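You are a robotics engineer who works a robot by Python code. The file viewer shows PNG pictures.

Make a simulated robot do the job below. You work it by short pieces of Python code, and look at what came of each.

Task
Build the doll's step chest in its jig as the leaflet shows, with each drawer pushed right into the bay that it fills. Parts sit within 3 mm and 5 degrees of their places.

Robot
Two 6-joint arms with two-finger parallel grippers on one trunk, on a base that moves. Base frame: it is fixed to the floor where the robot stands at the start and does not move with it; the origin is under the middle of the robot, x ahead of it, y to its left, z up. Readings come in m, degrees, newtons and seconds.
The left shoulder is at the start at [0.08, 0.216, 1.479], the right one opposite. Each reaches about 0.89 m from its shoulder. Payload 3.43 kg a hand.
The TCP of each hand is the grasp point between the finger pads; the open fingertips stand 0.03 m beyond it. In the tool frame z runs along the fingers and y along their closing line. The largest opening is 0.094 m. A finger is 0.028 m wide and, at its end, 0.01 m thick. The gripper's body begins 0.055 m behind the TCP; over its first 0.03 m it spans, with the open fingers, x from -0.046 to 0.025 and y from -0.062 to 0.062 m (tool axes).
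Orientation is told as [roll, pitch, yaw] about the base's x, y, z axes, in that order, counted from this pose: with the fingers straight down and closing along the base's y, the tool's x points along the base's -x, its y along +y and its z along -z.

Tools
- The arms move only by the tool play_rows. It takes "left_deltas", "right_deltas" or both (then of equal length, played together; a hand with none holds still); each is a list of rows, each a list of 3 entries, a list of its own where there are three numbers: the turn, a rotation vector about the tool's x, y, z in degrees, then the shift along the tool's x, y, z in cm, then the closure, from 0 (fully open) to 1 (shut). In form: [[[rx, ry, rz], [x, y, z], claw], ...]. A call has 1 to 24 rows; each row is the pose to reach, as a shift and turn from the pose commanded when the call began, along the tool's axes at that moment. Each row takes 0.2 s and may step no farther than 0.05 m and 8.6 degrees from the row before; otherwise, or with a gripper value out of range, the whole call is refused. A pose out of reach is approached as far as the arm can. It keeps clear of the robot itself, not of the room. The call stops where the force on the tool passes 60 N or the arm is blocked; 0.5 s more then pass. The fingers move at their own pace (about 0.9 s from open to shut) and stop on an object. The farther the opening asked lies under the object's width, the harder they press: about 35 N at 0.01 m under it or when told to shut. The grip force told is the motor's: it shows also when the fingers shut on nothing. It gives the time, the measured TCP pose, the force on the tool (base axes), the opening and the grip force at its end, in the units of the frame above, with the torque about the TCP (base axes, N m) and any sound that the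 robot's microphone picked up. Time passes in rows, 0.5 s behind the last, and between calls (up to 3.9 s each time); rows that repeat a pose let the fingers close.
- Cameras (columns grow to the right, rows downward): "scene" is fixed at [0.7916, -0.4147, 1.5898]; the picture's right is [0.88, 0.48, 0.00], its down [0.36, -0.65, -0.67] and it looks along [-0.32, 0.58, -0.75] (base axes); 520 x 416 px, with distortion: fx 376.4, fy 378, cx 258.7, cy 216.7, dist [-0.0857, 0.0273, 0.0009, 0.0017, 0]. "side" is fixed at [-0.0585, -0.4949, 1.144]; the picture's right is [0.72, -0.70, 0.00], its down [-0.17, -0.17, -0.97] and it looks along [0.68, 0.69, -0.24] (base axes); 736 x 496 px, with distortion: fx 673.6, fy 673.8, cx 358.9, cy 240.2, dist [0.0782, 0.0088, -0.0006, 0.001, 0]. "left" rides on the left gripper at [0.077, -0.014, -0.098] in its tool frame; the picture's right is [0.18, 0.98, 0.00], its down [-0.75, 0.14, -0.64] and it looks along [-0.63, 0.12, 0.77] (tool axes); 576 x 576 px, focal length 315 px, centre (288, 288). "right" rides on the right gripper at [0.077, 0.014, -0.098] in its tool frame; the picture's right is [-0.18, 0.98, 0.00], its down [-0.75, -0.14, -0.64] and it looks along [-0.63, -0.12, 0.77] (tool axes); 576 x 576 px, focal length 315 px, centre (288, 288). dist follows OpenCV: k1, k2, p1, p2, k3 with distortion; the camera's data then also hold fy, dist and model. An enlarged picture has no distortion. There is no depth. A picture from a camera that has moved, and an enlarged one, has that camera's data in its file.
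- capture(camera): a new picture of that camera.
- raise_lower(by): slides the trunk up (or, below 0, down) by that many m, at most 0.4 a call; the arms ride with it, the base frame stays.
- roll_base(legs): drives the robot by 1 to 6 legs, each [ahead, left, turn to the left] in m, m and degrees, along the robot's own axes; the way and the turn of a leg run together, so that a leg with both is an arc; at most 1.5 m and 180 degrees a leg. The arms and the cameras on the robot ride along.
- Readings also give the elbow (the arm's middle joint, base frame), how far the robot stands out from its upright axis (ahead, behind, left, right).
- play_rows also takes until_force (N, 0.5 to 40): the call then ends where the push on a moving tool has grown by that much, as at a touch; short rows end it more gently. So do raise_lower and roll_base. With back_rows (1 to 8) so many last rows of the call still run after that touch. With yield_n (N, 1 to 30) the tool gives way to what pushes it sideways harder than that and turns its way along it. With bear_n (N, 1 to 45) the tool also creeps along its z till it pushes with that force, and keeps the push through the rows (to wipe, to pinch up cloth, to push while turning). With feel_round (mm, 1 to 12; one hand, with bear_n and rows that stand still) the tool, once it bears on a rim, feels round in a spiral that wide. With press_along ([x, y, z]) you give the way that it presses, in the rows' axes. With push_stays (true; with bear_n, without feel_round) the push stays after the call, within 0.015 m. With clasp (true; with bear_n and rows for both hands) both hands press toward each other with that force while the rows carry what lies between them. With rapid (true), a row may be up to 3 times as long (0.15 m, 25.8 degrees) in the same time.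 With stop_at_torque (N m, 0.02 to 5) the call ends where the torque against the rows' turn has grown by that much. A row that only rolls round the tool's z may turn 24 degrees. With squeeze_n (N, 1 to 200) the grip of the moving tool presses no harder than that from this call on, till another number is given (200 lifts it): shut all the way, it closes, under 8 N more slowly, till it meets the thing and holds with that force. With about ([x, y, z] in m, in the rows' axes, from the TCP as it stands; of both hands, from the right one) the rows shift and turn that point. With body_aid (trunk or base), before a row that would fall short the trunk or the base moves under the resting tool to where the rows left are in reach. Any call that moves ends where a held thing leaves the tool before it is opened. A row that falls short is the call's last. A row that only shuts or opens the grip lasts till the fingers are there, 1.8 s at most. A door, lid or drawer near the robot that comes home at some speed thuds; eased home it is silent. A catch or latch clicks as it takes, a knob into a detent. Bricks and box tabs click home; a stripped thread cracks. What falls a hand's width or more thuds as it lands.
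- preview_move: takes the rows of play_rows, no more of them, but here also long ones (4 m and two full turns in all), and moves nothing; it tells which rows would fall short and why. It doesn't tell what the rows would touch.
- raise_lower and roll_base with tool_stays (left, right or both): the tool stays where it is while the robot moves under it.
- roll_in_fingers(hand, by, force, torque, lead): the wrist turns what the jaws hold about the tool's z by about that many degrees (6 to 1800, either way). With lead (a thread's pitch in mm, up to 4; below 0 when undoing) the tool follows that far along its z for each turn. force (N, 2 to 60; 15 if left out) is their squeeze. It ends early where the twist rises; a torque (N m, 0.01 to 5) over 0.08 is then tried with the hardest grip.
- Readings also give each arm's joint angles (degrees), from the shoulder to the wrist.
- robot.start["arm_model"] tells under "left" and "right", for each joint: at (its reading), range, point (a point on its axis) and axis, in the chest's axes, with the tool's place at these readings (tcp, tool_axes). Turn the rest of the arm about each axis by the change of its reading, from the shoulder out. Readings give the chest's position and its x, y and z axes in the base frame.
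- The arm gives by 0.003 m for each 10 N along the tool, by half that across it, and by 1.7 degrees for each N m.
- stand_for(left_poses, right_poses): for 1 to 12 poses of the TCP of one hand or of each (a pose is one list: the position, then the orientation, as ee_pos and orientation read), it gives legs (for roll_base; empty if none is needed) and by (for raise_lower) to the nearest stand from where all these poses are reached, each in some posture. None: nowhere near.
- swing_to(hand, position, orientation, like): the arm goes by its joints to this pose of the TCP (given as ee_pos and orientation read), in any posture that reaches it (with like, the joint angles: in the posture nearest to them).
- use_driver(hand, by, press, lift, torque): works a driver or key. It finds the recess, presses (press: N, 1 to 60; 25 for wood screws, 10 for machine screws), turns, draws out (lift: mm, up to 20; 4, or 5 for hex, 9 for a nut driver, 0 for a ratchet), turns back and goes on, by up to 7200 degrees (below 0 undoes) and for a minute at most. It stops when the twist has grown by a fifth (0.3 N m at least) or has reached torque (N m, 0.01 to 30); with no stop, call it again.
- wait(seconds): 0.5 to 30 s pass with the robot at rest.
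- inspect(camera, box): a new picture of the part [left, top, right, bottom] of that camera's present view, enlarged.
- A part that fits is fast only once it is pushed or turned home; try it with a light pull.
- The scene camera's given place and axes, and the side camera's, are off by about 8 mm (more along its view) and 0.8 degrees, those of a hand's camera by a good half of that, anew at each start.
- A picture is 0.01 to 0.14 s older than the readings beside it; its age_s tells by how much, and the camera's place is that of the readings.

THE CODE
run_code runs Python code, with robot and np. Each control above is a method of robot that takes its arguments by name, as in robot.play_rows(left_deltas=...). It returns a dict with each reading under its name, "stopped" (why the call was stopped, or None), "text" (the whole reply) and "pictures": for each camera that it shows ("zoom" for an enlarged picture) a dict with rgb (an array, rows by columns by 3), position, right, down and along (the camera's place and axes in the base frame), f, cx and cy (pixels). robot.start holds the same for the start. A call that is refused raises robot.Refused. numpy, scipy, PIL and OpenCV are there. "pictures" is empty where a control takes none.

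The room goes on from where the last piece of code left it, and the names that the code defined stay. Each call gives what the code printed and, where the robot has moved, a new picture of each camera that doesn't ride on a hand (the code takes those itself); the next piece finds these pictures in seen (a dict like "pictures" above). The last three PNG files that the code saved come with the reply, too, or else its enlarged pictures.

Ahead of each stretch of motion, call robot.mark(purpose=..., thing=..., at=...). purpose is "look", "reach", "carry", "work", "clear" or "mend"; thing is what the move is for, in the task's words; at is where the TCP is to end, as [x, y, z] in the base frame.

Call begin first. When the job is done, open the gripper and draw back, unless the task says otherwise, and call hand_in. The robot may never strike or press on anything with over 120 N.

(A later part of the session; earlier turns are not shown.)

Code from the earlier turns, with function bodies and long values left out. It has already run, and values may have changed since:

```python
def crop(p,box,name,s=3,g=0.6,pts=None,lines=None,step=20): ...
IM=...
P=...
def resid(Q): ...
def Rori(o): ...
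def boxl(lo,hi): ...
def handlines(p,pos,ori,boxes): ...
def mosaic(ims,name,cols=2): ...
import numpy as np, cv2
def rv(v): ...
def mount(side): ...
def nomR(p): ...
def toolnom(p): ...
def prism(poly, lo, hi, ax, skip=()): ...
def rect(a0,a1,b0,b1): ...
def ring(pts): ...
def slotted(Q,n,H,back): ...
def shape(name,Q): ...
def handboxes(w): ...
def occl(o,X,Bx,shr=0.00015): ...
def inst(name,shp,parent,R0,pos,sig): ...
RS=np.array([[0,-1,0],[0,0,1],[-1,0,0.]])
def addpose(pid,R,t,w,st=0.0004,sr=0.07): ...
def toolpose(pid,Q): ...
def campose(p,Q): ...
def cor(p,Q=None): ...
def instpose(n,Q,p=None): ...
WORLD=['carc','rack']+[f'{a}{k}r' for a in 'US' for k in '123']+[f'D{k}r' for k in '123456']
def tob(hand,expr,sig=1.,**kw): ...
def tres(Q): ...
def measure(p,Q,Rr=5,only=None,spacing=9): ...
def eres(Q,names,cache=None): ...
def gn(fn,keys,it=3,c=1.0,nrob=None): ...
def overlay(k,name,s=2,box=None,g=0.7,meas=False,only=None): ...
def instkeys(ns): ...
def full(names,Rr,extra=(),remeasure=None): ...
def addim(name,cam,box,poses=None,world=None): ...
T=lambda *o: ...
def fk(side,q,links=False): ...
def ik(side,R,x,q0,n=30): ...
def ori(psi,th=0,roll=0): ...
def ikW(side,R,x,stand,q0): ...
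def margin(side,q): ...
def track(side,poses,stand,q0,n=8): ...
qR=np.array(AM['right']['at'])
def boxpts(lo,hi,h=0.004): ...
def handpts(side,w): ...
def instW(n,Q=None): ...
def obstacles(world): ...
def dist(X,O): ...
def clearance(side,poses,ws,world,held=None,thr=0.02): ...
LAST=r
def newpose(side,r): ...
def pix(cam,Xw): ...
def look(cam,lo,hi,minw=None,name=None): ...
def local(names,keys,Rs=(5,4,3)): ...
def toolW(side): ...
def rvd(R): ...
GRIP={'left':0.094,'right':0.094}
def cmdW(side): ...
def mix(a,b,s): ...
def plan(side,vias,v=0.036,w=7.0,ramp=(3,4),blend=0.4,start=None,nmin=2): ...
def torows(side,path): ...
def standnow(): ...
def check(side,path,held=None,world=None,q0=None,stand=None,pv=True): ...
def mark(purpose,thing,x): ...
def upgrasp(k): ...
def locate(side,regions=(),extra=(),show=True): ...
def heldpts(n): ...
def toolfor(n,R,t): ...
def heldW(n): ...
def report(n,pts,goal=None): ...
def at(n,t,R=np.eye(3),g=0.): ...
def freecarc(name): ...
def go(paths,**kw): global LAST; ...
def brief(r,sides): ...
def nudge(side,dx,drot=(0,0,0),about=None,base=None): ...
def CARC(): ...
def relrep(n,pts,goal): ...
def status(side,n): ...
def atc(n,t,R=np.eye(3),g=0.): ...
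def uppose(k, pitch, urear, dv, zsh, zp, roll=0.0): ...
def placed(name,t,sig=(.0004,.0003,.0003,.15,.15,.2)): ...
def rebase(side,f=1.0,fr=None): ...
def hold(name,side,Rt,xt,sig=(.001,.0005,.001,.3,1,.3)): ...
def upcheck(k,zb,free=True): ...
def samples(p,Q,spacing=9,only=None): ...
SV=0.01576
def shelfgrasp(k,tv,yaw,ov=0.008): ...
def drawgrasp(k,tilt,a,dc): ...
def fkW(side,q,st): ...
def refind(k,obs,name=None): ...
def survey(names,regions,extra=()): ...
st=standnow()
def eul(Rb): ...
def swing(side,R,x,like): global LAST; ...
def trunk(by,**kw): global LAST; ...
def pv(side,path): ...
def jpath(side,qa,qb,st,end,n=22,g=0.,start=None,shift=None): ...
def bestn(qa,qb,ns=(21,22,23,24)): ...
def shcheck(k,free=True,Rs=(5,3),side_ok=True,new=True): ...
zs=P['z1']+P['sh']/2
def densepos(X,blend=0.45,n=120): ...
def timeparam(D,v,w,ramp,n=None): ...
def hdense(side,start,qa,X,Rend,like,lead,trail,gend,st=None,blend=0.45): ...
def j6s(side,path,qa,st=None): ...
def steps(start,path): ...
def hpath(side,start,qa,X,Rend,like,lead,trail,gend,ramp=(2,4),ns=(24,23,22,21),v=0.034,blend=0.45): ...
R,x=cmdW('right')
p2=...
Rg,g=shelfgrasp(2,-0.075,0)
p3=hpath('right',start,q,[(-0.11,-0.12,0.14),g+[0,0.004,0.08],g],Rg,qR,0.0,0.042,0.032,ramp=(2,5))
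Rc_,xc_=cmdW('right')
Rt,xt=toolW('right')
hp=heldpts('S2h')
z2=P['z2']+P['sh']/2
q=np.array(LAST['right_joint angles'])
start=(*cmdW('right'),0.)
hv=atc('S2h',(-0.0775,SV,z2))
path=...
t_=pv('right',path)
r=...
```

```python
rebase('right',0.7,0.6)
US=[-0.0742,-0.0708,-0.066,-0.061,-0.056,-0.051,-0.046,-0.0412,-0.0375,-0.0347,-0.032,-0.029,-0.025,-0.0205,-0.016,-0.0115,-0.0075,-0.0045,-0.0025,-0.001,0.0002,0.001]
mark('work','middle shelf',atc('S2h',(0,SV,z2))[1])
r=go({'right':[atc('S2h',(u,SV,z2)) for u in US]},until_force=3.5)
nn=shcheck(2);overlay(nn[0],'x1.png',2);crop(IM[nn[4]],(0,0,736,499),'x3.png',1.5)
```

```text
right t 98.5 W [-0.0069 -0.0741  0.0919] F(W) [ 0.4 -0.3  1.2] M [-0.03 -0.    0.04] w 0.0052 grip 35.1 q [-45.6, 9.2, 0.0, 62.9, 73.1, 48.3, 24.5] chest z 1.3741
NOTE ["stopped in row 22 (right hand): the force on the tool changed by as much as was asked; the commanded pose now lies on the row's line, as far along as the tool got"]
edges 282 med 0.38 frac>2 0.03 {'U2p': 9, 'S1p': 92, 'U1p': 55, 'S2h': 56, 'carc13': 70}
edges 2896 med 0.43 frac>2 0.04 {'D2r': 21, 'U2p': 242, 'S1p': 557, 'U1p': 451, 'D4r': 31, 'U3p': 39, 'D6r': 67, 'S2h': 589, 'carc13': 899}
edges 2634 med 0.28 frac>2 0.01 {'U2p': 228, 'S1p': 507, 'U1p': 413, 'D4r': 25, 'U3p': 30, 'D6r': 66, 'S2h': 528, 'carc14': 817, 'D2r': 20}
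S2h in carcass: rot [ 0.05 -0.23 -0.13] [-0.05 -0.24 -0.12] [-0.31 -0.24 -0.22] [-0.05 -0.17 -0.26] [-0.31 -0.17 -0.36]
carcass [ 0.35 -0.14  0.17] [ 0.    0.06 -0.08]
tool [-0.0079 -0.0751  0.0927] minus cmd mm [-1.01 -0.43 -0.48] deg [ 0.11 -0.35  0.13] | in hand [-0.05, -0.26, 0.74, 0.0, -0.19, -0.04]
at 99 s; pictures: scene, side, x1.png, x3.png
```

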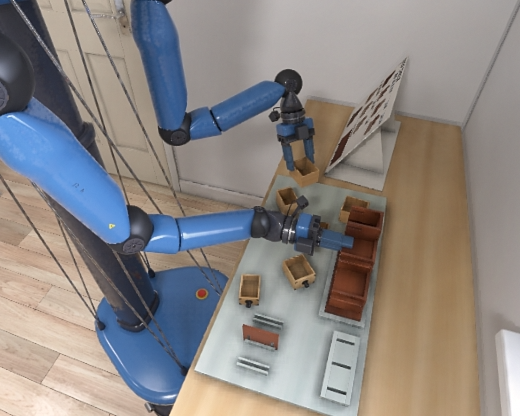

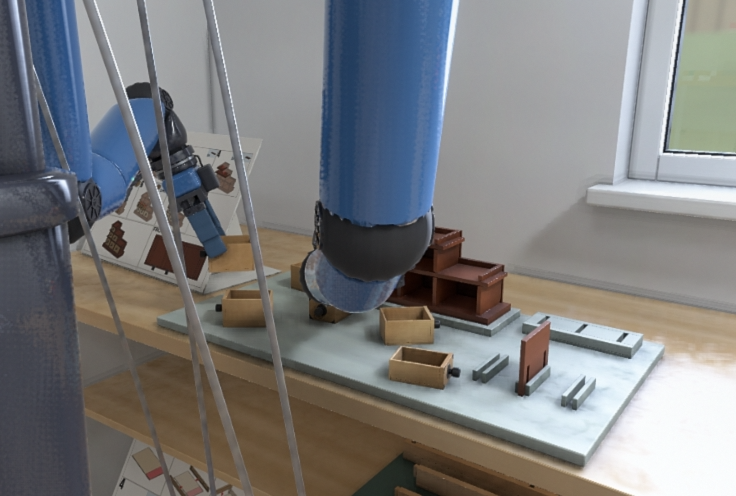

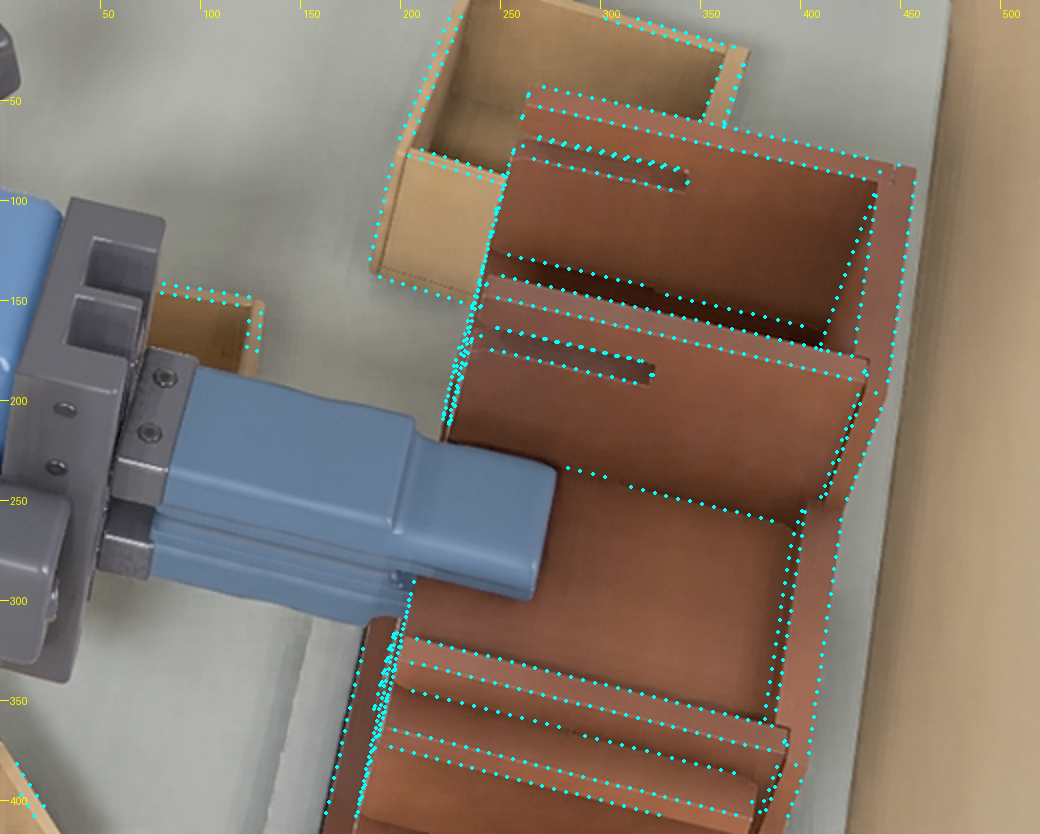

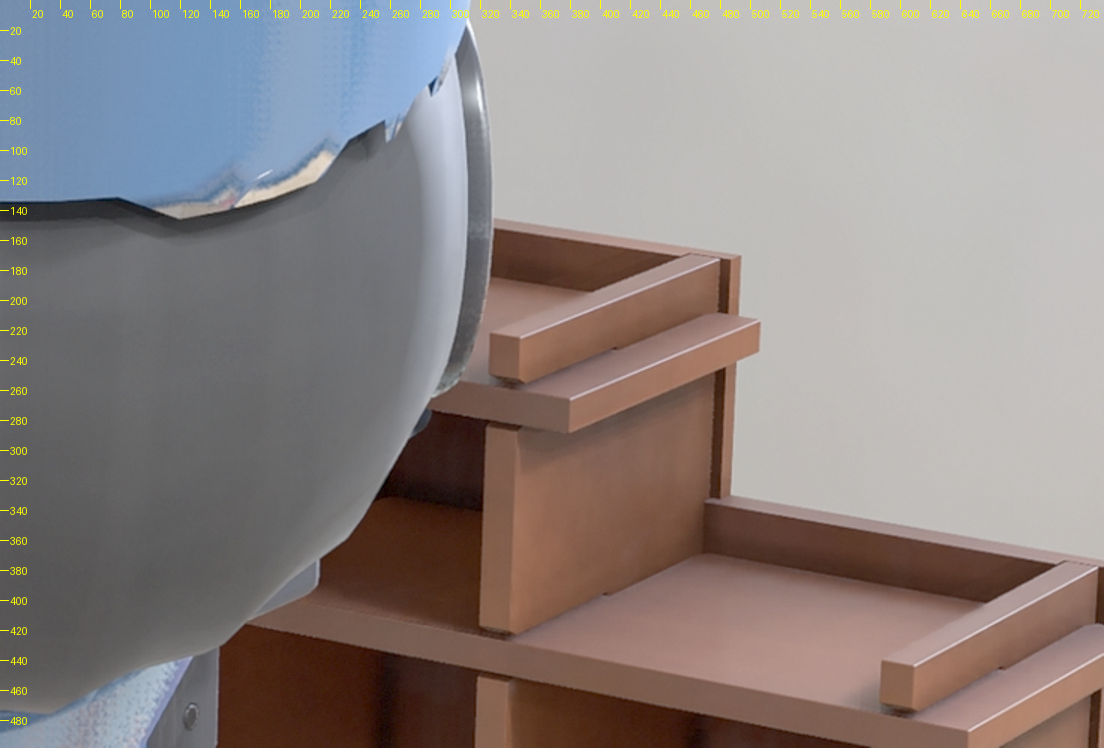

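```python
rebase('right',0.6,0.3);R,x=cmdW('right');placed('S2',(-0.0001,SV-0.0002,z2-0.0002))
Rg,g=shelfgrasp(3,-0.024,4);q=np.array(LAST['right_joint angles']);start=(R,x,0.018)
p3=hpath('right',start,q,[x+[-0.075,0,0.0],(-0.115,-0.2,0.135),g+[0.005,0.003,0.075],g],Rg,qR,0.035,0.042,0.032,ramp=(2.5,4.5))
check('right',p3,q0=q);print(clearance('right',[p[:2] for p in p3[4:-3]],0.03,WORLD,None,0.035));print(j6s('right',p3,q).round(0)[::3])
```

```text
Traceback (most recent call last):
  File "code74", line 4, in <module>
    p3=hpath('right',start,q,[x+[-0.075,0,0.0],(-0.115,-0.2,0.135),g+[0.005,0.003,0.075],g],Rg,qR,0.035,0.042,0.032,ramp=(2.5,4.5))
  File "code69", line 43, in hpath
    D=hdense(side,start,qa,X,Rend,like,lead,trail,gend,blend=blend);best=None
  File "code69", line 24, in hdense
    q0,e0=ikW(side,start[0],Xs[i0],st,qa);q1,e1=ikW(side,Rend,Xs[i1],st,like);assert e0<1e-3 and e1<1e-3,(e0,e1,q0,q1)
                                                                                     ^^^^^^^^^^^^^^^^^^^
AssertionError: (np.float64(1.6669545564273418e-08), np.float64(0.0033679615196309546), array([-49.7863,   4.662 ,   0.    ,  69.072 ,  76.8573,  51.6188,  20.7913]), array([  -4.587 ,    4.7503,    0.    ,  106.92  ,    0.3469, -115.    ,    4.5989]))
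at 99 s; pictures: none, as the robot has not moved
```

```python
Rg,g=shelfgrasp(3,-0.024,0);z3=P['z3']+P['sh']/2
print(pv('right',[(RS.T@Rg,np.array(x_),0) for x_ in [(-0.06,-0.075,0.093),(-0.1,-0.04,z3),(-0.086,-0.024,z3),(-0.008,-0.024,z3)]]))
p3=hpath('right',start,q,[x+[-0.075,0,0.0],(-0.115,-0.2,0.135),g+[0.0,0.003,0.075],g],Rg,qR,0.035,0.04,0.032,ramp=(2.5,4.5))
if p3: check('right',p3,q0=q);print(clearance('right',[p[:2] for p in p3[4:-3]],0.03,WORLD,None,0.035));print(j6s('right',p3,q).round(0)[::3])
```

```text
right hand would fall short: row 2, 3 (row 2: the arm would meet the robot's body; short by 0.025 m and 0.0 degrees; another posture of the arm reaches the last pose; with body_aid the robot looks for a place from which the rows are in reach)
n 21 min|J6| 5.9 step 0.027 8.4
rows 21 q_end [  -5.    1.    0.  104.    0. -105.    4.] margin 3.8 err 0.0000 maxdq 13
clear {('fing', 'S2p'): (6.0, 0), ('fing', 'U1p'): (6.6, 0)}
preview: every row is in reach
{('fing', 'S3r'): (21.0, 13)}
[[ -47.    8.    0.   65.   75.   49.   23.]
 [ -45.   -8.    0.   85.   68.   32.   19.]
 [ -25.  -20.    0.  104.   50.   -6.   15.]
 [ -11.  -22.    0.  118.   33.  -41.   12.]
 [  -5.  -16.    0.  125.   19.  -72.    9.]
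 [  -3.   -6.    0.  122.    6. -100.    6.]
 [  -5.    1.    0.  107.    0. -108.    5.]]
at 99 s; pictures: scene, side
```

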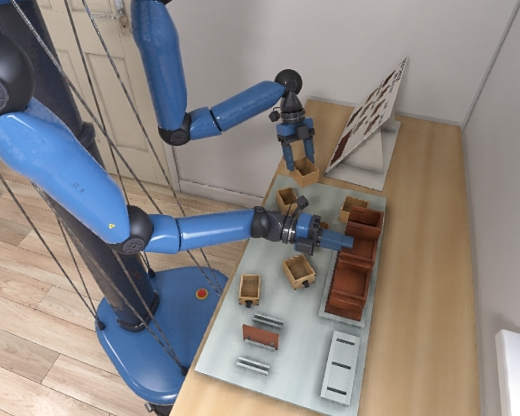

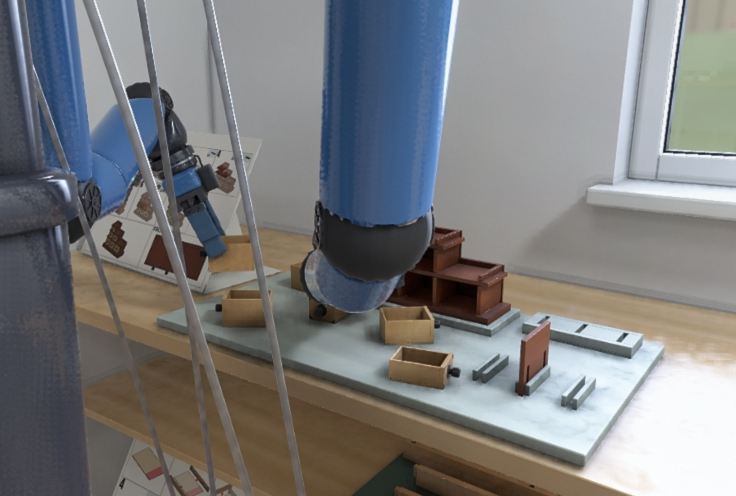

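```python
for yw in (6,9,12):
    Rg,g=shelfgrasp(3,-0.027,yw)
    print(yw,pv('right',[(RS.T@Rg,np.array(x_)-[0,0,0.05],0) for x_ in [(-0.06,-0.075,0.14),(-0.102,-0.045,z3+0.003),(-0.098,-0.029,z3),(-0.084,-0.027,z3),(-0.008,-0.027,z3)]])[:160])
    st2=st[:3]+(1.425,);print(ikW('right',Rg,g+[0,0,0.042],st2,qR)[0].round(0),ikW('right',RS.T@Rg,(-0.008,-0.027,z3),st2,q)[0].round(0),clearance('right',[(RS.T@Rg,np.array([-0.008,-0.027,z3]))],0.018,WORLD))
```

```text
6 right hand would fall short: row 2, 3, 4 (row 2: the arm would meet the robot's body; short by 0.003 m and 0.0 degrees; another posture of the arm reaches the l
[  -4.    4.    0.   98.    0. -109.    4.] [-48.  14.   0.  53.  67.  47.  32.] {('fing', 'U1p'): (6.0, 0), ('fing', 'S2p'): (8.4, 0), ('fing', 'carc14'): (9.3, 0)}
9 right hand would fall short: row 3 (row 3: the arm would meet the robot's body; short by 0.01 m and 0.0 degrees; another posture of the arm reaches the last pos
[  -4.    6.    0.   96.    1. -111.    4.] [-47.  13.   0.  55.  64.  43.  33.] {('fing', 'U1p'): (6.0, 0), ('fing', 'carc14'): (7.8, 0), ('fing', 'S2p'): (8.2, 0)}
12 every row is in reach
[  -4.    8.    0.   94.    1. -113.    4.] [-46.  12.   0.  57.  61.  39.  35.] {('fing', 'U1p'): (6.2, 0), ('fing', 'carc14'): (6.4, 0), ('fing', 'S2p'): (8.1, 0)}
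at 99 s; pictures: scene, side
```

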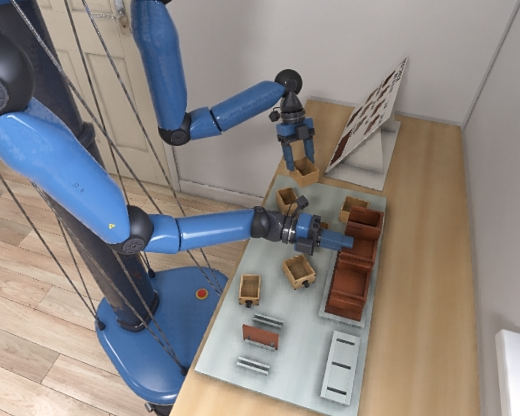

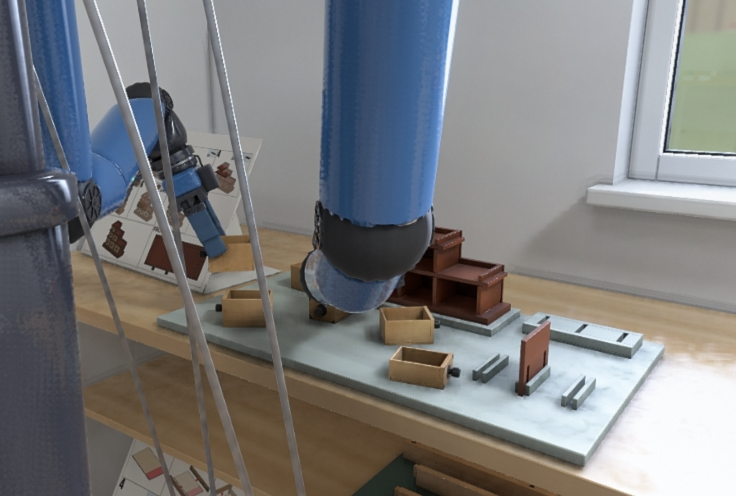

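```python
Rg,g=shelfgrasp(3,-0.028,12)
p2=plan('right',[(R,x+[-0.052,0,0.0],0.018)],start=(R,x,0.018),v=0.018,ramp=(2,2))
mark('clear','middle shelf',p2[-1][1]);r=go({'right':[(R,x,0.018)]});assert r['right_width']>0.014
r=go({'right':p2})
mark('reach','short shelf',g);r=trunk(0.06)
q=np.array(LAST['right_joint angles']);start=(*cmdW('right'),GRIP['right'])
p3=hpath('right',start,q,[(-0.11,-0.2,0.15),g+[0.012,0.003,0.075],g],Rg,qR,0.0,0.04,0.032,ramp=(2.5,4.5))
check('right',p3,q0=q,pv=False);t_=pv('right',p3);print(t_);print(clearance('right',[p[:2] for p in p3[:-3]],0.03,WORLD,None,0.035))
```

```text
right t 99.3 W [-0.0068 -0.0741  0.0914] F(W) [0.8 0.7 0.8] M [-0.01  0.   -0.02] w 0.0179 grip 0.0 q [-45.6, 9.2, 0.0, 62.8, 73.1, 48.3, 24.6] chest z 1.3741
right t 100.6 W [-0.0577 -0.0747  0.092 ] F(W) [-0.3  0.8  1. ] M [0.   0.02 0.03] w 0.0179 grip 0.0 q [-51.6, 3.1, 0.0, 70.5, 77.3, 53.4, 20.7] chest z 1.3741
left t 101.9 W [-0.1708  0.1898  0.1645] F(W) [-0.3 -0.2 -1. ] M [0.01 0.01 0.02] w 0.0561 grip 22.7 q [33.4, -7.2, 0.0, 118.1, 24.1, -104.4, -70.9] chest z 1.4359
right t 101.9 W [-0.0588 -0.0759  0.1509] F(W) [ 0.2 -0.7 -0.3] M [0.01 0.05 0.03] w 0.0179 grip 0.0 q [-51.6, 3.3, 0.0, 70.1, 77.1, 53.5, 21.0] chest z 1.4359
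n 21 min|J6| 5.9 step 0.022 8.1
rows 21 q_end [  -4.    8.    0.   84.    1. -104.    4.] margin 5.3 err 0.0000 maxdq 12
clear {}
every row is in reach
{('fing', 'S3r'): (18.0, 17)}
at 102 s; pictures: scene, side
```

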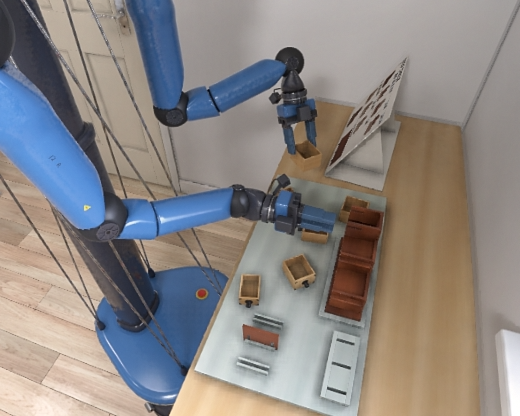

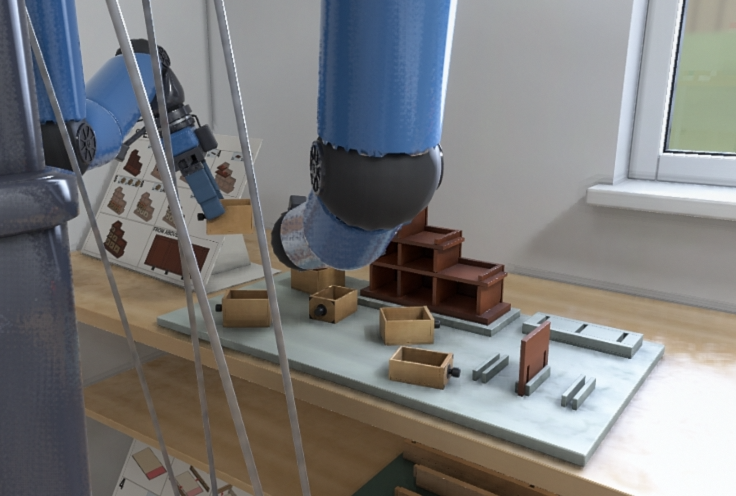

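```python
r=go({'right':p3});pl_=newpose('left',LAST)
pid,nm=locate('right',[('right',(-0.18,-0.34,-0.02),(-0.08,-0.23,0.05))],extra=());overlay(pid,'x1.png',1.5);print(g)
```

```text
right t 106.8 W [-0.1212 -0.3226  0.0522] F(W) [0.3 0.5 1.2] M [ 0.01 -0.    0.01] w 0.0318 grip 0.1 q [-3.9, 7.8, 0.0, 83.6, 1.0, -103.1, 4.0] chest z 1.4359
edges 83 med 0.15 frac>2 0.02 {'carc14': 1, 'S3r': 32, 'D5r': 48, 'D4r': 2}
edges 197 med 0.18 frac>2 0.02 {'carc14': 1, 'S3r': 82, 'D5r': 112, 'D4r': 2}
tool [-0.1201 -0.3216  0.0517] minus cmd mm [ 0.63  0.53 -3.88] deg [ 0.2  -0.28 -0.01] | vision-reading [0.87, 0.82, -1.25, -0.01, -0.02, -0.01]
[-0.1207 -0.3222  0.0556]
at 107 s; pictures: scene, side, x1.png
```

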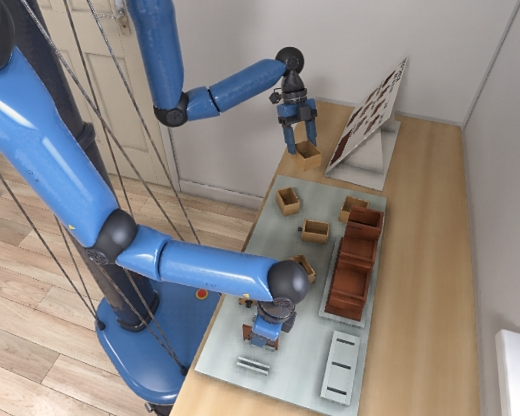

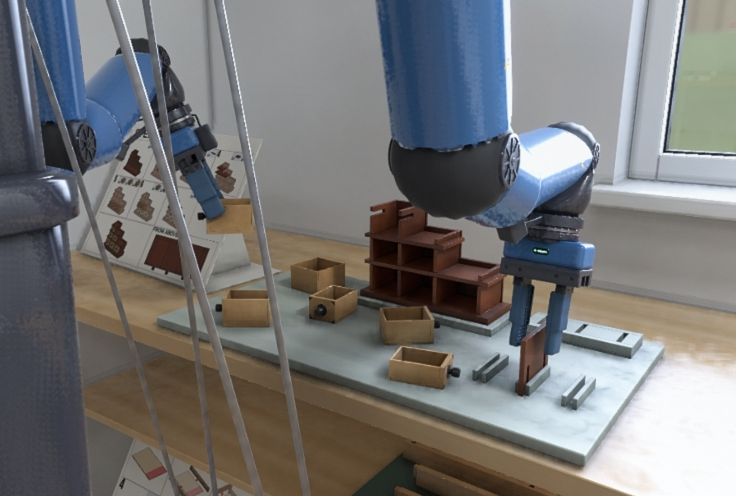

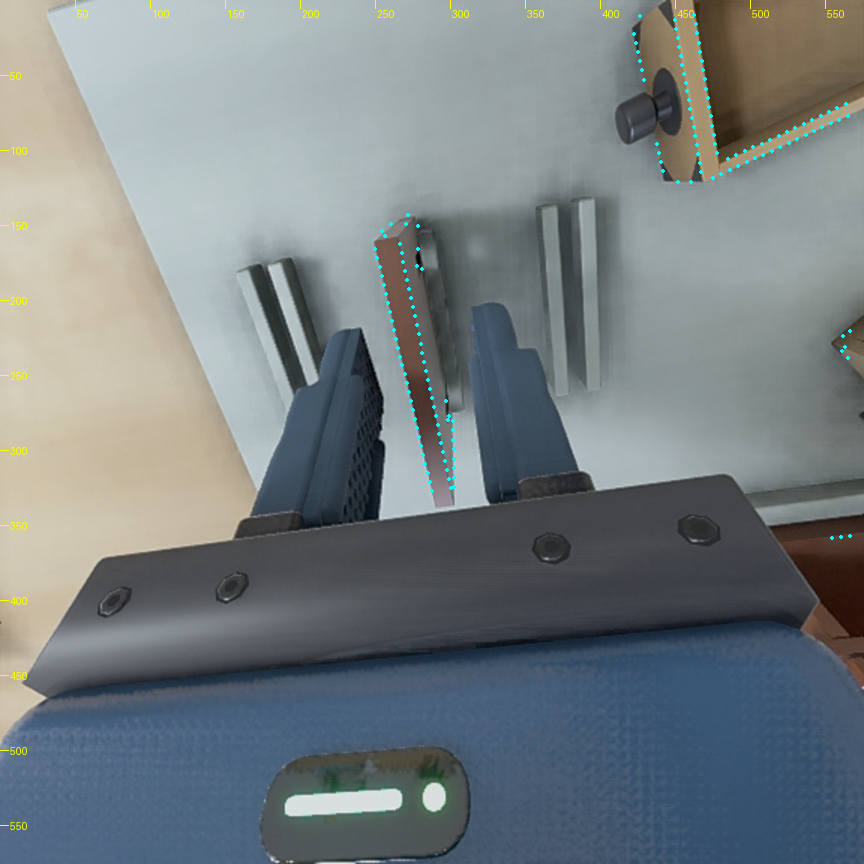

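```python
rebase('right',0.7,0.5)
r=go({'right':[(Rg,g,0.022)]+[(Rg,g,0.0)]*3});hold('S3','right',Rg,g,(.0015,.0005,.0015,.3,1,.3));hp=heldpts('S3h')
hv=atc('S3h',(-0.0765,SV,z3));q=np.array(LAST['right_joint angles']);start=(*cmdW('right'),0.)
path=hpath('right',start,q,[g+[0.0,0.0,0.085],(-0.115,-0.16,0.16),hv[1]+[-0.018,-0.004,0.003],hv[1]],hv[0],[-55,0,0,77,78,47,18],0.025,0.01,0.,ramp=(3,5))
check('right',path,held=hp);print(clearance('right',[p[:2] for p in path[3:-4]],0.006,WORLD,hp,0.04));print(j6s('right',path,q).round(0)[::3])
```

```text
right t 108.2 W [-0.121  -0.3234  0.0563] F(W) [0.4 0.8 0.3] M [ 0.02 -0.    0.02] w 0.0046 grip 35.3 q [-3.8, 8.0, 0.0, 83.8, 0.9, -103.9, 3.9] chest z 1.4359
n 21 min|J6| 5.5 step 0.029 8.0
rows 21 q_end [-55.   4.   0.  65.  69.  47.  29.] margin 7.2 err 0.0000 maxdq 13
clear {('held', 'rack'): (-6.2, 0), ('held', 'U1p'): (7.1, 20), ('held', 'carc14'): (7.2, 20), ('held', 'mat'): (8.8, 0)}
preview: right hand would fall short: row 15, 16, 17, 18, 19, 20, 21 (row 15: the arm can't take that pose from this posture; short by 0.013 m and 4.0 degrees; another posture of the arm reaches the last pose; with body_aid the robot looks for a place from which the rows are in reach)
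{('held', 'U1p'): (31.5, 13), ('held', 'rack'): (32.5, 0)}
[[  -4.    8.    0.   85.    1. -105.    4.]
 [  -2.   -1.    0.  105.    5. -100.    5.]
 [  -2.  -12.    0.  117.   14.  -79.    9.]
 [  -8.  -20.    0.  115.   27.  -50.   13.]
 [ -20.  -21.    0.  106.   41.  -18.   18.]
 [ -40.  -14.    0.   90.   57.   18.   24.]
 [ -56.    1.    0.   69.   70.   46.   28.]]
at 108 s; pictures: scene, side
```

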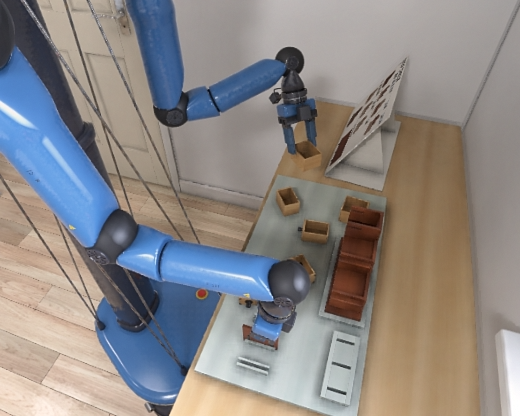

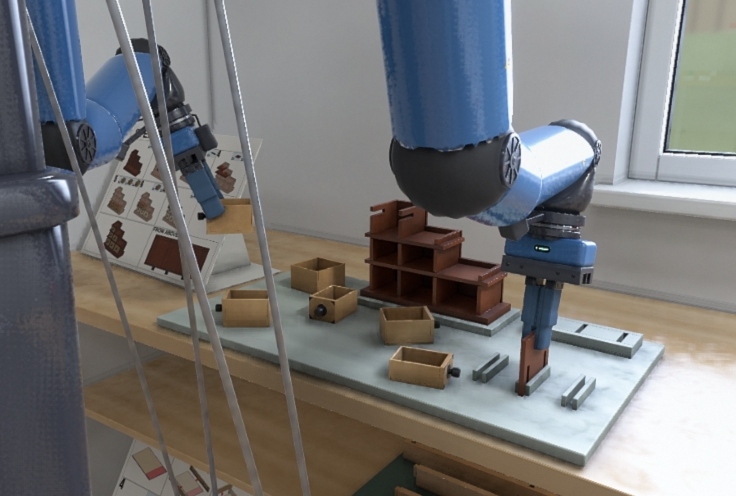

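```python
def hbest(side,start,q,X,Rend,like,lead,trail,gend,ramps=((3,5),(2.5,4.5),(3,4)),ns=(24,23,22)):
    D=hdense(side,start,q,X,Rend,like,lead,trail,gend);ok=[]
    for ramp in ramps:
        for n in ns:
            p=timeparam(D,0.034,8.0,ramp,n);sd_,sr_=steps(start,p)
            if sd_>0.048 or sr_>8.5: continue
            j=j6s(side,p,q)[:,5];good='every row' in pv(side,p);i=np.argmin(np.abs(j));print(ramp,n,good,j[max(0,i-1):i+2].round(1))
            if good: ok.append((np.abs(j).min(),p))
    return max(ok,key=lambda a:a[0])[1] if ok else None
path=hbest('right',start,q,[g+[0.0,0.0,0.085],(-0.115,-0.16,0.16),hv[1]+[-0.018,-0.004,0.003],hv[1]],hv[0],[-55,0,0,77,78,47,18],0.025,0.01,0.)
if path: check('right',path,held=hp)
```

```text
(3, 5) 24 True [-8.2  1.9 12.5]
(3, 5) 23 False [-11.2  -0.6  10.4]
(3, 5) 22 True [-14.5  -3.4   8.1]
(2.5, 4.5) 24 True [-9.2  0.8 11.1]
(2.5, 4.5) 23 True [-12.1  -1.8   9. ]
(2.5, 4.5) 22 False [-15.4  -4.6   6.6]
(3, 4) 24 True [-11.1  -1.3   9. ]
(3, 4) 23 True [-14.2  -3.9   6.8]
(3, 4) 22 False [-6.8  4.3 15.9]
rows 23 q_end [-55.   4.   0.  65.  69.  47.  29.] margin 6.8 err 0.0000 maxdq 11
clear {('held', 'rack'): (-7.3, 0), ('held', 'U1p'): (7.1, 22), ('held', 'carc14'): (7.2, 22), ('held', 'mat'): (7.7, 0)}
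preview: every row is in reach
at 108 s; pictures: scene, side
```

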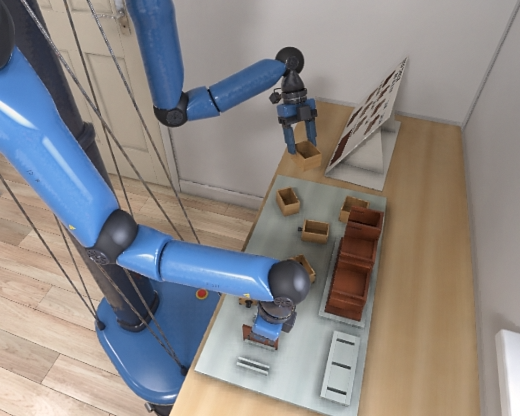

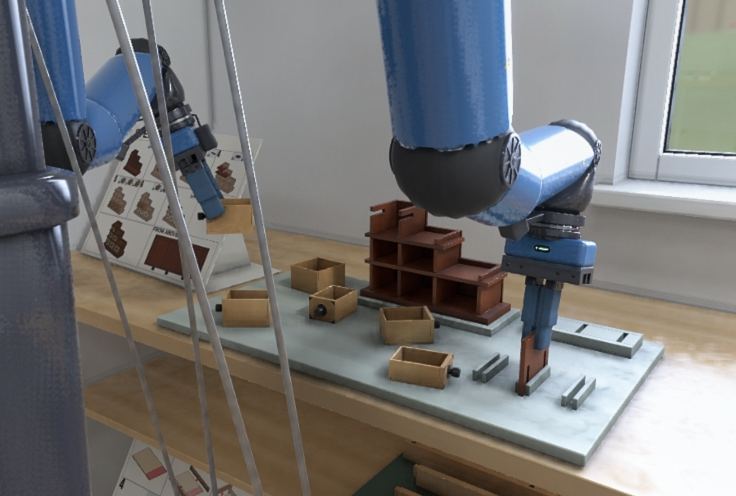

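```python
def hrobust(side,start,q,X,Rend,like,lead,trail,gend,offs=(-0.9,-0.6,-0.3,0,0.3,0.6,0.9),combos=(((3,5),24),((3,5),23),((3,5),22),((2.5,4.5),22),((3,4),23),((3,4),22))):
    D=hdense(side,start,q,X,Rend,like,lead,trail,gend);st=standnow();Q_=j6s(side,D,q);i=int(np.argmin(np.abs(Q_[:,5])))
    qq=Q_[max(0,i-3)].copy();q2=qq.copy();q2[5]+=1;a6=rvd(fkW(side,q2,st)[0]@fkW(side,qq,st)[0].T);ax=np.cross(a6,D[i][0][:,2]);ax/=np.linalg.norm(ax);res={}
    for o_ in offs:
        D2=[]
        for (R,x,g_),j in zip(D,Q_[:,5]):
            Qr=rv(ax*o_*np.exp(-(j/22)**2)*(abs(j)<44));w_=x-0.205*R[:,2];D2.append((Qr@R,w_+0.205*(Qr@R)[:,2],g_))
        res[o_]=[]
        for ramp,n in combos:
            p=timeparam(D2,0.034,8.0,ramp,n);sd_,sr_=steps(start,p)
            if sd_<0.048 and sr_<8.5: res[o_].append(('every row' in pv(side,p),p))
        print(o_,[int(a) for a,_ in res[o_]])
    sc=np.array([np.mean([a for a,_ in res[o_]]) for o_ in offs]);sm=np.convolve(sc,[.25,.5,.25],'same')+sc;o_=offs[int(np.argmax(sm))];print('take',o_)
    return [p for a,p in res[o_] if a][0]
path=hrobust('right',start,q,[g+[0.0,0.0,0.085],(-0.115,-0.16,0.16),hv[1]+[-0.018,-0.004,0.003],hv[1]],hv[0],[-55,0,0,77,78,47,18],0.025,0.01,0.)
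print(clearance('right',[p[:2] for p in path[3:]],0.006,WORLD,hp,0.04))
```

```text
-0.9 [0, 0, 0, 0, 0, 0]
-0.6 [0, 0, 0, 0, 0, 0]
-0.3 [0, 0, 0, 0, 0, 0]
0 [1, 0, 1, 0, 1, 0]
0.3 [1, 1, 1, 1, 1, 1]
0.6 [1, 1, 1, 1, 1, 1]
0.9 [1, 1, 1, 1, 1, 1]
take 0.6
{('held', 'U1p'): (7.1, 20), ('held', 'carc14'): (7.2, 20), ('held', 'rack'): (27.6, 0), ('held', 'S2p'): (31.1, 20)}
at 108 s; pictures: scene, side
```

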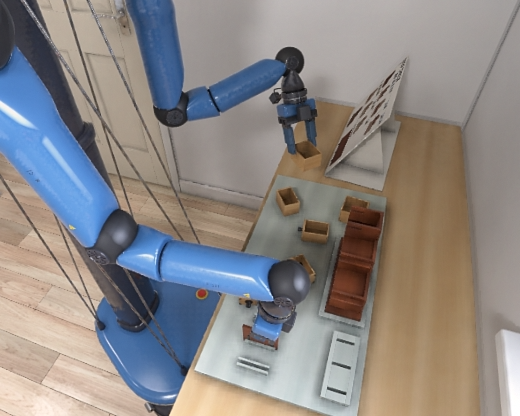

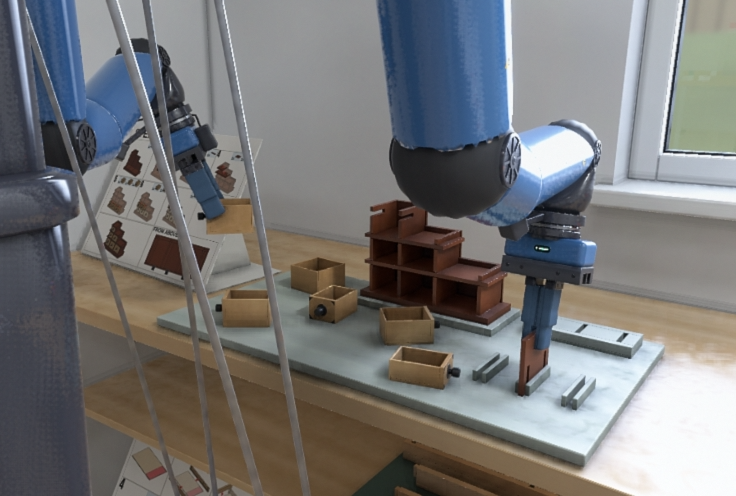

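```python
mark('carry','short shelf',atc('S3h',(0,SV,z3))[1]);r=go({'right':path})
nn=shcheck(3,Rs=(8,5,3));overlay(nn[0],'x1.png',2);overlay(nn[2],'x2.png',1.5)
```

```text
right t 113.3 W [-0.0835 -0.0288  0.1303] F(W) [-0.1 -0.2 -0.3] M [ 0.02 -0.   -0.04] w 0.0046 grip 35.3 q [-54.6, 3.4, 0.0, 65.8, 69.3, 46.6, 29.2] chest z 1.4359
edges 244 med 0.32 frac>2 0.08 {'U2p': 3, 'S1p': 44, 'S2p': 24, 'U1p': 16, 'D4r': 1, 'D6r': 26, 'carc14': 86, 'D2r': 20, 'S3h': 24}
edges 1781 med 0.44 frac>2 0.06 {'U2p': 53, 'S1p': 213, 'S2p': 299, 'U1p': 222, 'D4r': 1, 'D6r': 78, 'D1r': 1, 'carc14': 541, 'D2r': 102, 'S3h': 271}
edges 1659 med 0.29 frac>2 0.02 {'carc15': 498, 'U2p': 60, 'S1p': 197, 'S2p': 291, 'U1p': 214, 'D4r': 1, 'D6r': 68, 'D1r': 1, 'D2r': 91, 'S3h': 238}
S3h in carcass: rot [ 0.18  0.   -0.59] [-73.56  -1.8    1.05] [-74.12  -1.8    0.88] [-73.55  -1.45   1.06] [-74.11  -1.44   0.89]
carcass [ 0.22 -0.1   0.12] [ 0.01  0.06 -0.02]
tool [-0.0829 -0.0294  0.13  ] minus cmd mm [ 1.21 -1.38  1.03] deg [ 0.18 -0.04 -0.29] | in hand [-0.02, -0.13, 1.53, 0.04, -0.24, 0.02]
at 113 s; pictures: scene, side, x1.png, x2.png
```

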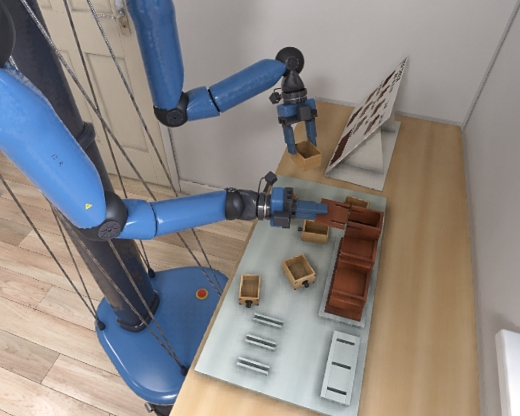

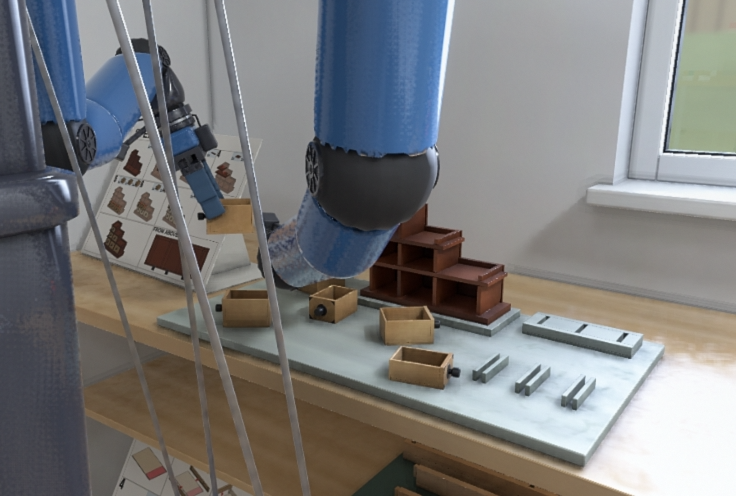

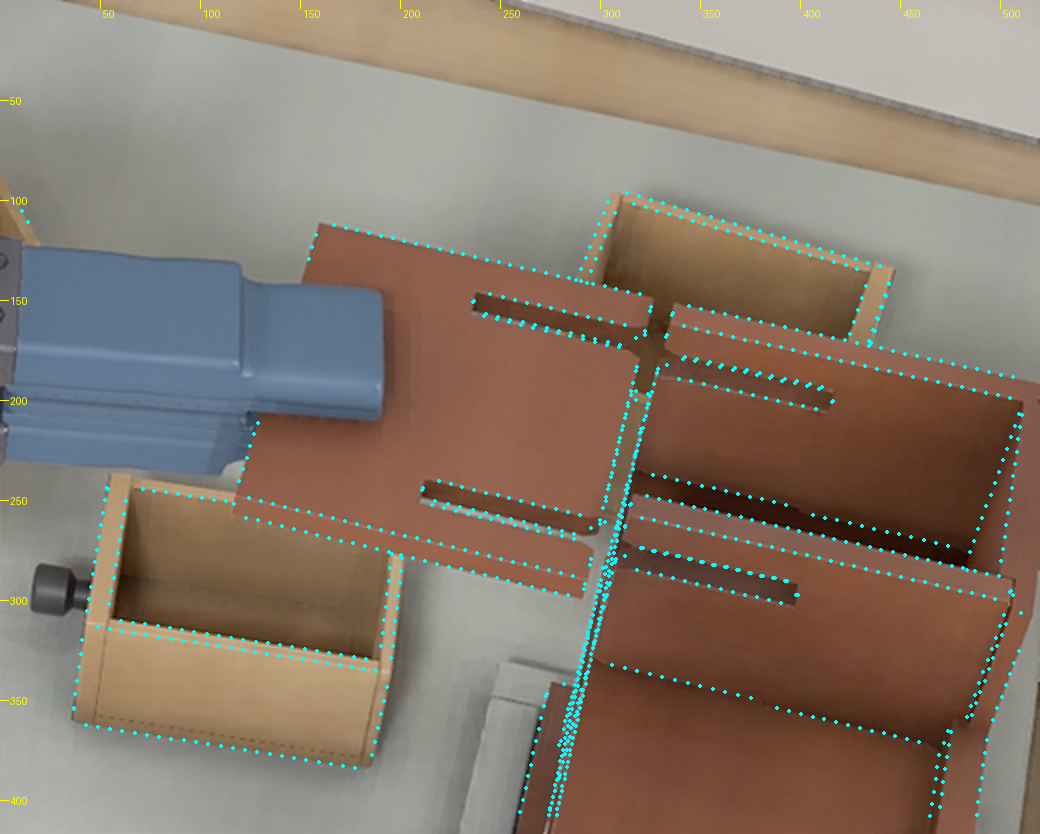

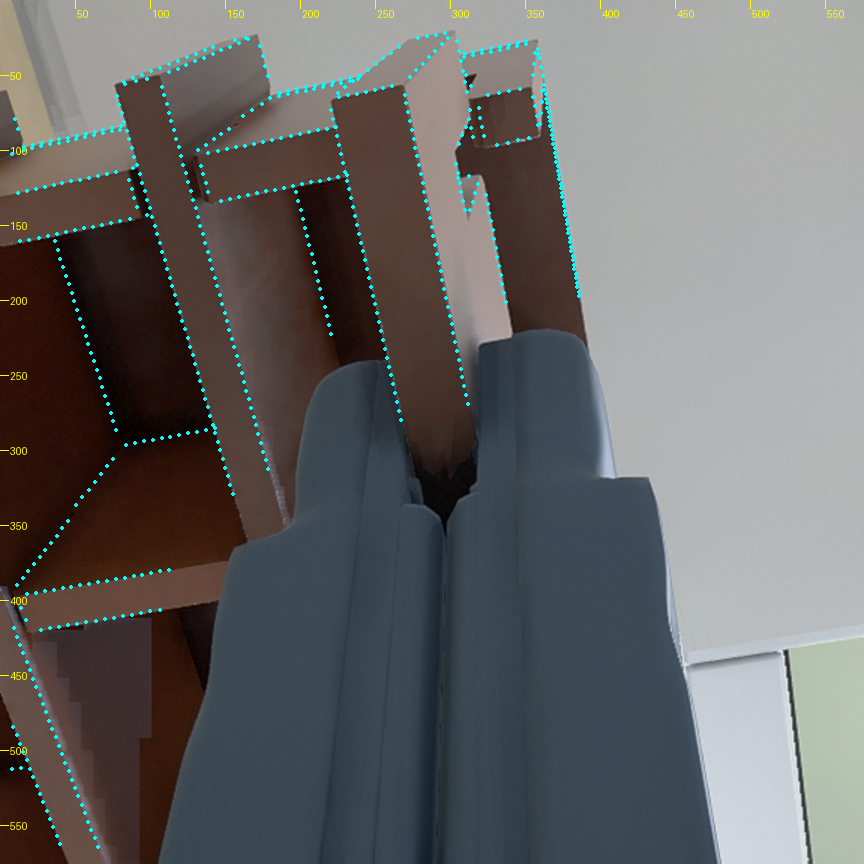

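```python
rebase('right',0.75,0.6)
mark('work','short shelf',atc('S3h',(0,SV,z3))[1])
r=go({'right':[atc('S3h',(u,SV-0.0002,z3)) for u in [-0.0732,-0.072,-0.07,-0.067,-0.0625,-0.0575,-0.0525,-0.0475,-0.043,-0.04,-0.039]]},until_force=2.5)
nn=shcheck(3)
```

```text
right t 116.0 W [-0.0483 -0.0276  0.1298] F(W) [ 0.  -0.4 -0.2] M [ 0.02 -0.02  0.01] w 0.0046 grip 34.7 q [-50.2, 7.4, 0.0, 60.7, 64.5, 42.8, 33.3] chest z 1.4359
edges 232 med 0.38 frac>2 0.08 {'carc15': 102, 'S1p': 42, 'S2p': 22, 'U1p': 24, 'D6r': 18, 'S3h': 24}
edges 1667 med 0.37 frac>2 0.04 {'carc15': 514, 'U2p': 48, 'S1p': 173, 'S2p': 308, 'U1p': 248, 'D6r': 59, 'D2r': 53, 'S3h': 264}
edges 1572 med 0.30 frac>2 0.02 {'U2p': 54, 'S1p': 164, 'S2p': 304, 'U1p': 230, 'carc16': 473, 'D6r': 55, 'D2r': 50, 'S3h': 242}
S3h in carcass: rot [ 0.27  0.06 -0.01] [-39.85   0.77  -0.01] [-39.85   0.77  -0.26] [-39.85   0.77   0.03] [-39.85   0.77  -0.23]
carcass [ 0.3  -0.06  0.1 ] [0.01 0.07 0.04]
tool [-0.0488 -0.0277  0.129 ] minus cmd mm [-0.79  0.95 -0.04] deg [ 0.17  0.11 -0.04] | in hand [-0.01, -0.09, 1.53, -0.02, -0.15, 0.11]
at 116 s; pictures: scene, side, 371_zoom.png, 372_zoom.png, 373_zoom.png
```

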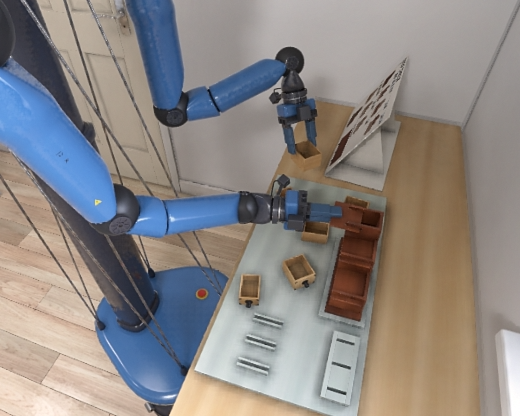

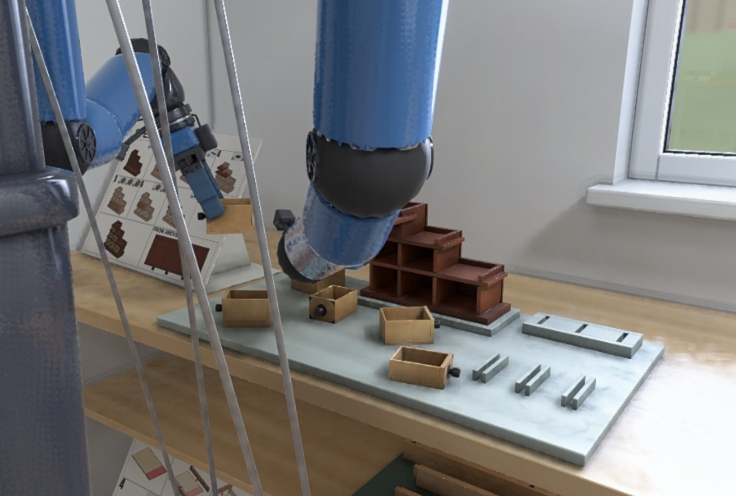

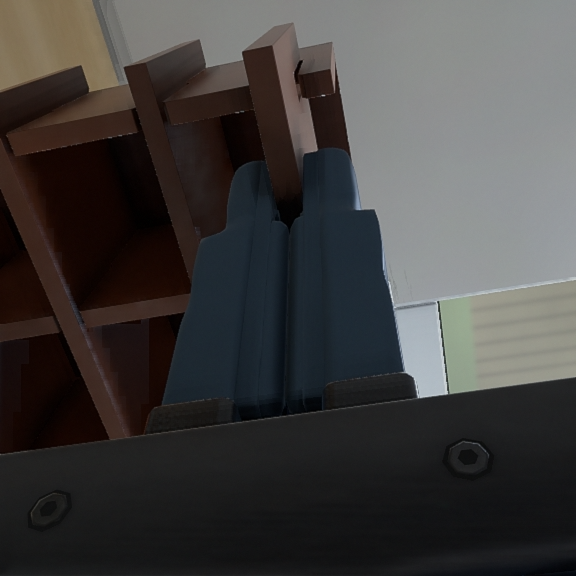

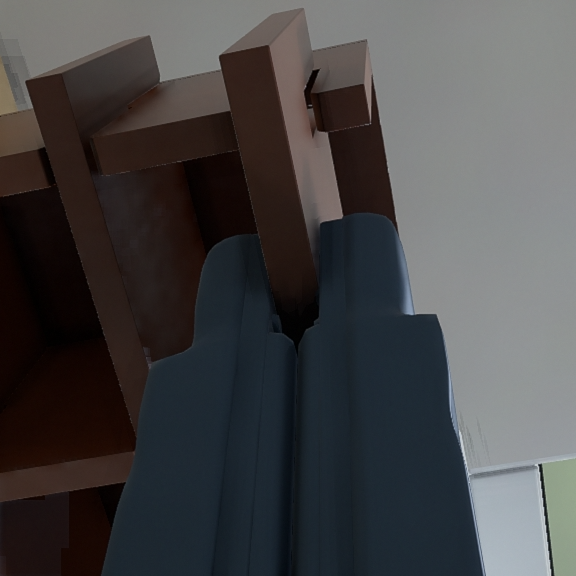

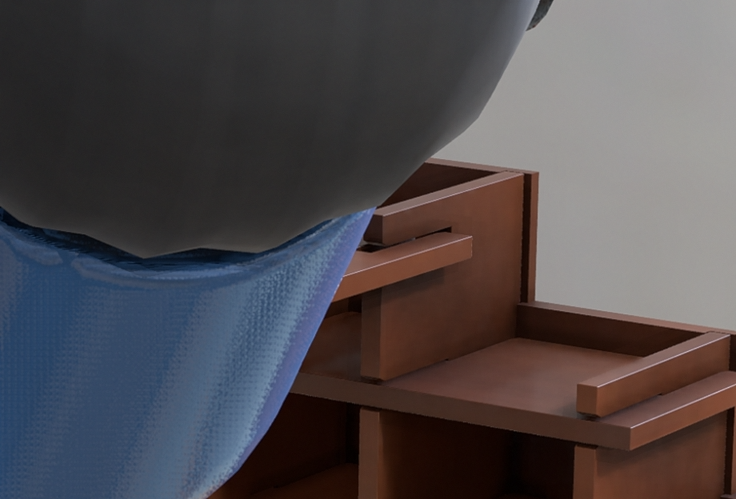

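```python
rebase('right',0.85,0.5)
r=go({'right':[atc('S3h',(u,SV-0.0001,z3)) for u in [-0.0388,-0.037,-0.035,-0.0328,-0.03,-0.0262,-0.0217,-0.017,-0.0123,-0.008,-0.005,-0.003,-0.0015,-0.0004,0.0004]]},until_force=2.5)
nn=shcheck(3);overlay(nn[0],'x1.png',2);crop(IM[nn[-1]],(0,0,736,499),'x3.png',1.5)
```

```text
right t 119.2 W [-0.0088 -0.0282  0.128 ] F(W) [-1.3  0.6  0.9] M [ 0.03 -0.04 -0.02] w 0.0046 grip 34.7 q [-45.6, 12.4, 0.0, 53.7, 58.4, 40.1, 38.5] chest z 1.4359
edges 194 med 0.40 frac>2 0.10 {'S1p': 39, 'S2p': 30, 'U1p': 30, 'carc16': 79, 'S3h': 16}
edges 1594 med 0.31 frac>2 0.03 {'U2p': 55, 'S1p': 114, 'S2p': 342, 'U1p': 212, 'carc16': 538, 'D6r': 51, 'D2r': 26, 'S3h': 256}
edges 1492 med 0.27 frac>2 0.02 {'U2p': 48, 'S1p': 105, 'S2p': 326, 'U1p': 208, 'D6r': 49, 'carc17': 494, 'D2r': 26, 'S3h': 236}
S3h in carcass: rot [-0.19 -0.15  0.13] [-0.44 -0.15 -0.21] [-0.31 -0.15 -0.02] [-0.44 -0.23 -0.29] [-0.31 -0.23 -0.11]
carcass [ 0.18 -0.13  0.11] [0.01 0.06 0.07]
tool [-0.0093 -0.0288  0.1286] minus cmd mm [-0.74 -0.29 -0.37] deg [-0.17 -0.2   0.04] | in hand [0.04, -0.02, 1.3, 0.02, -0.03, 0.1]
at 119 s; pictures: scene, side, x1.png, x3.png
```

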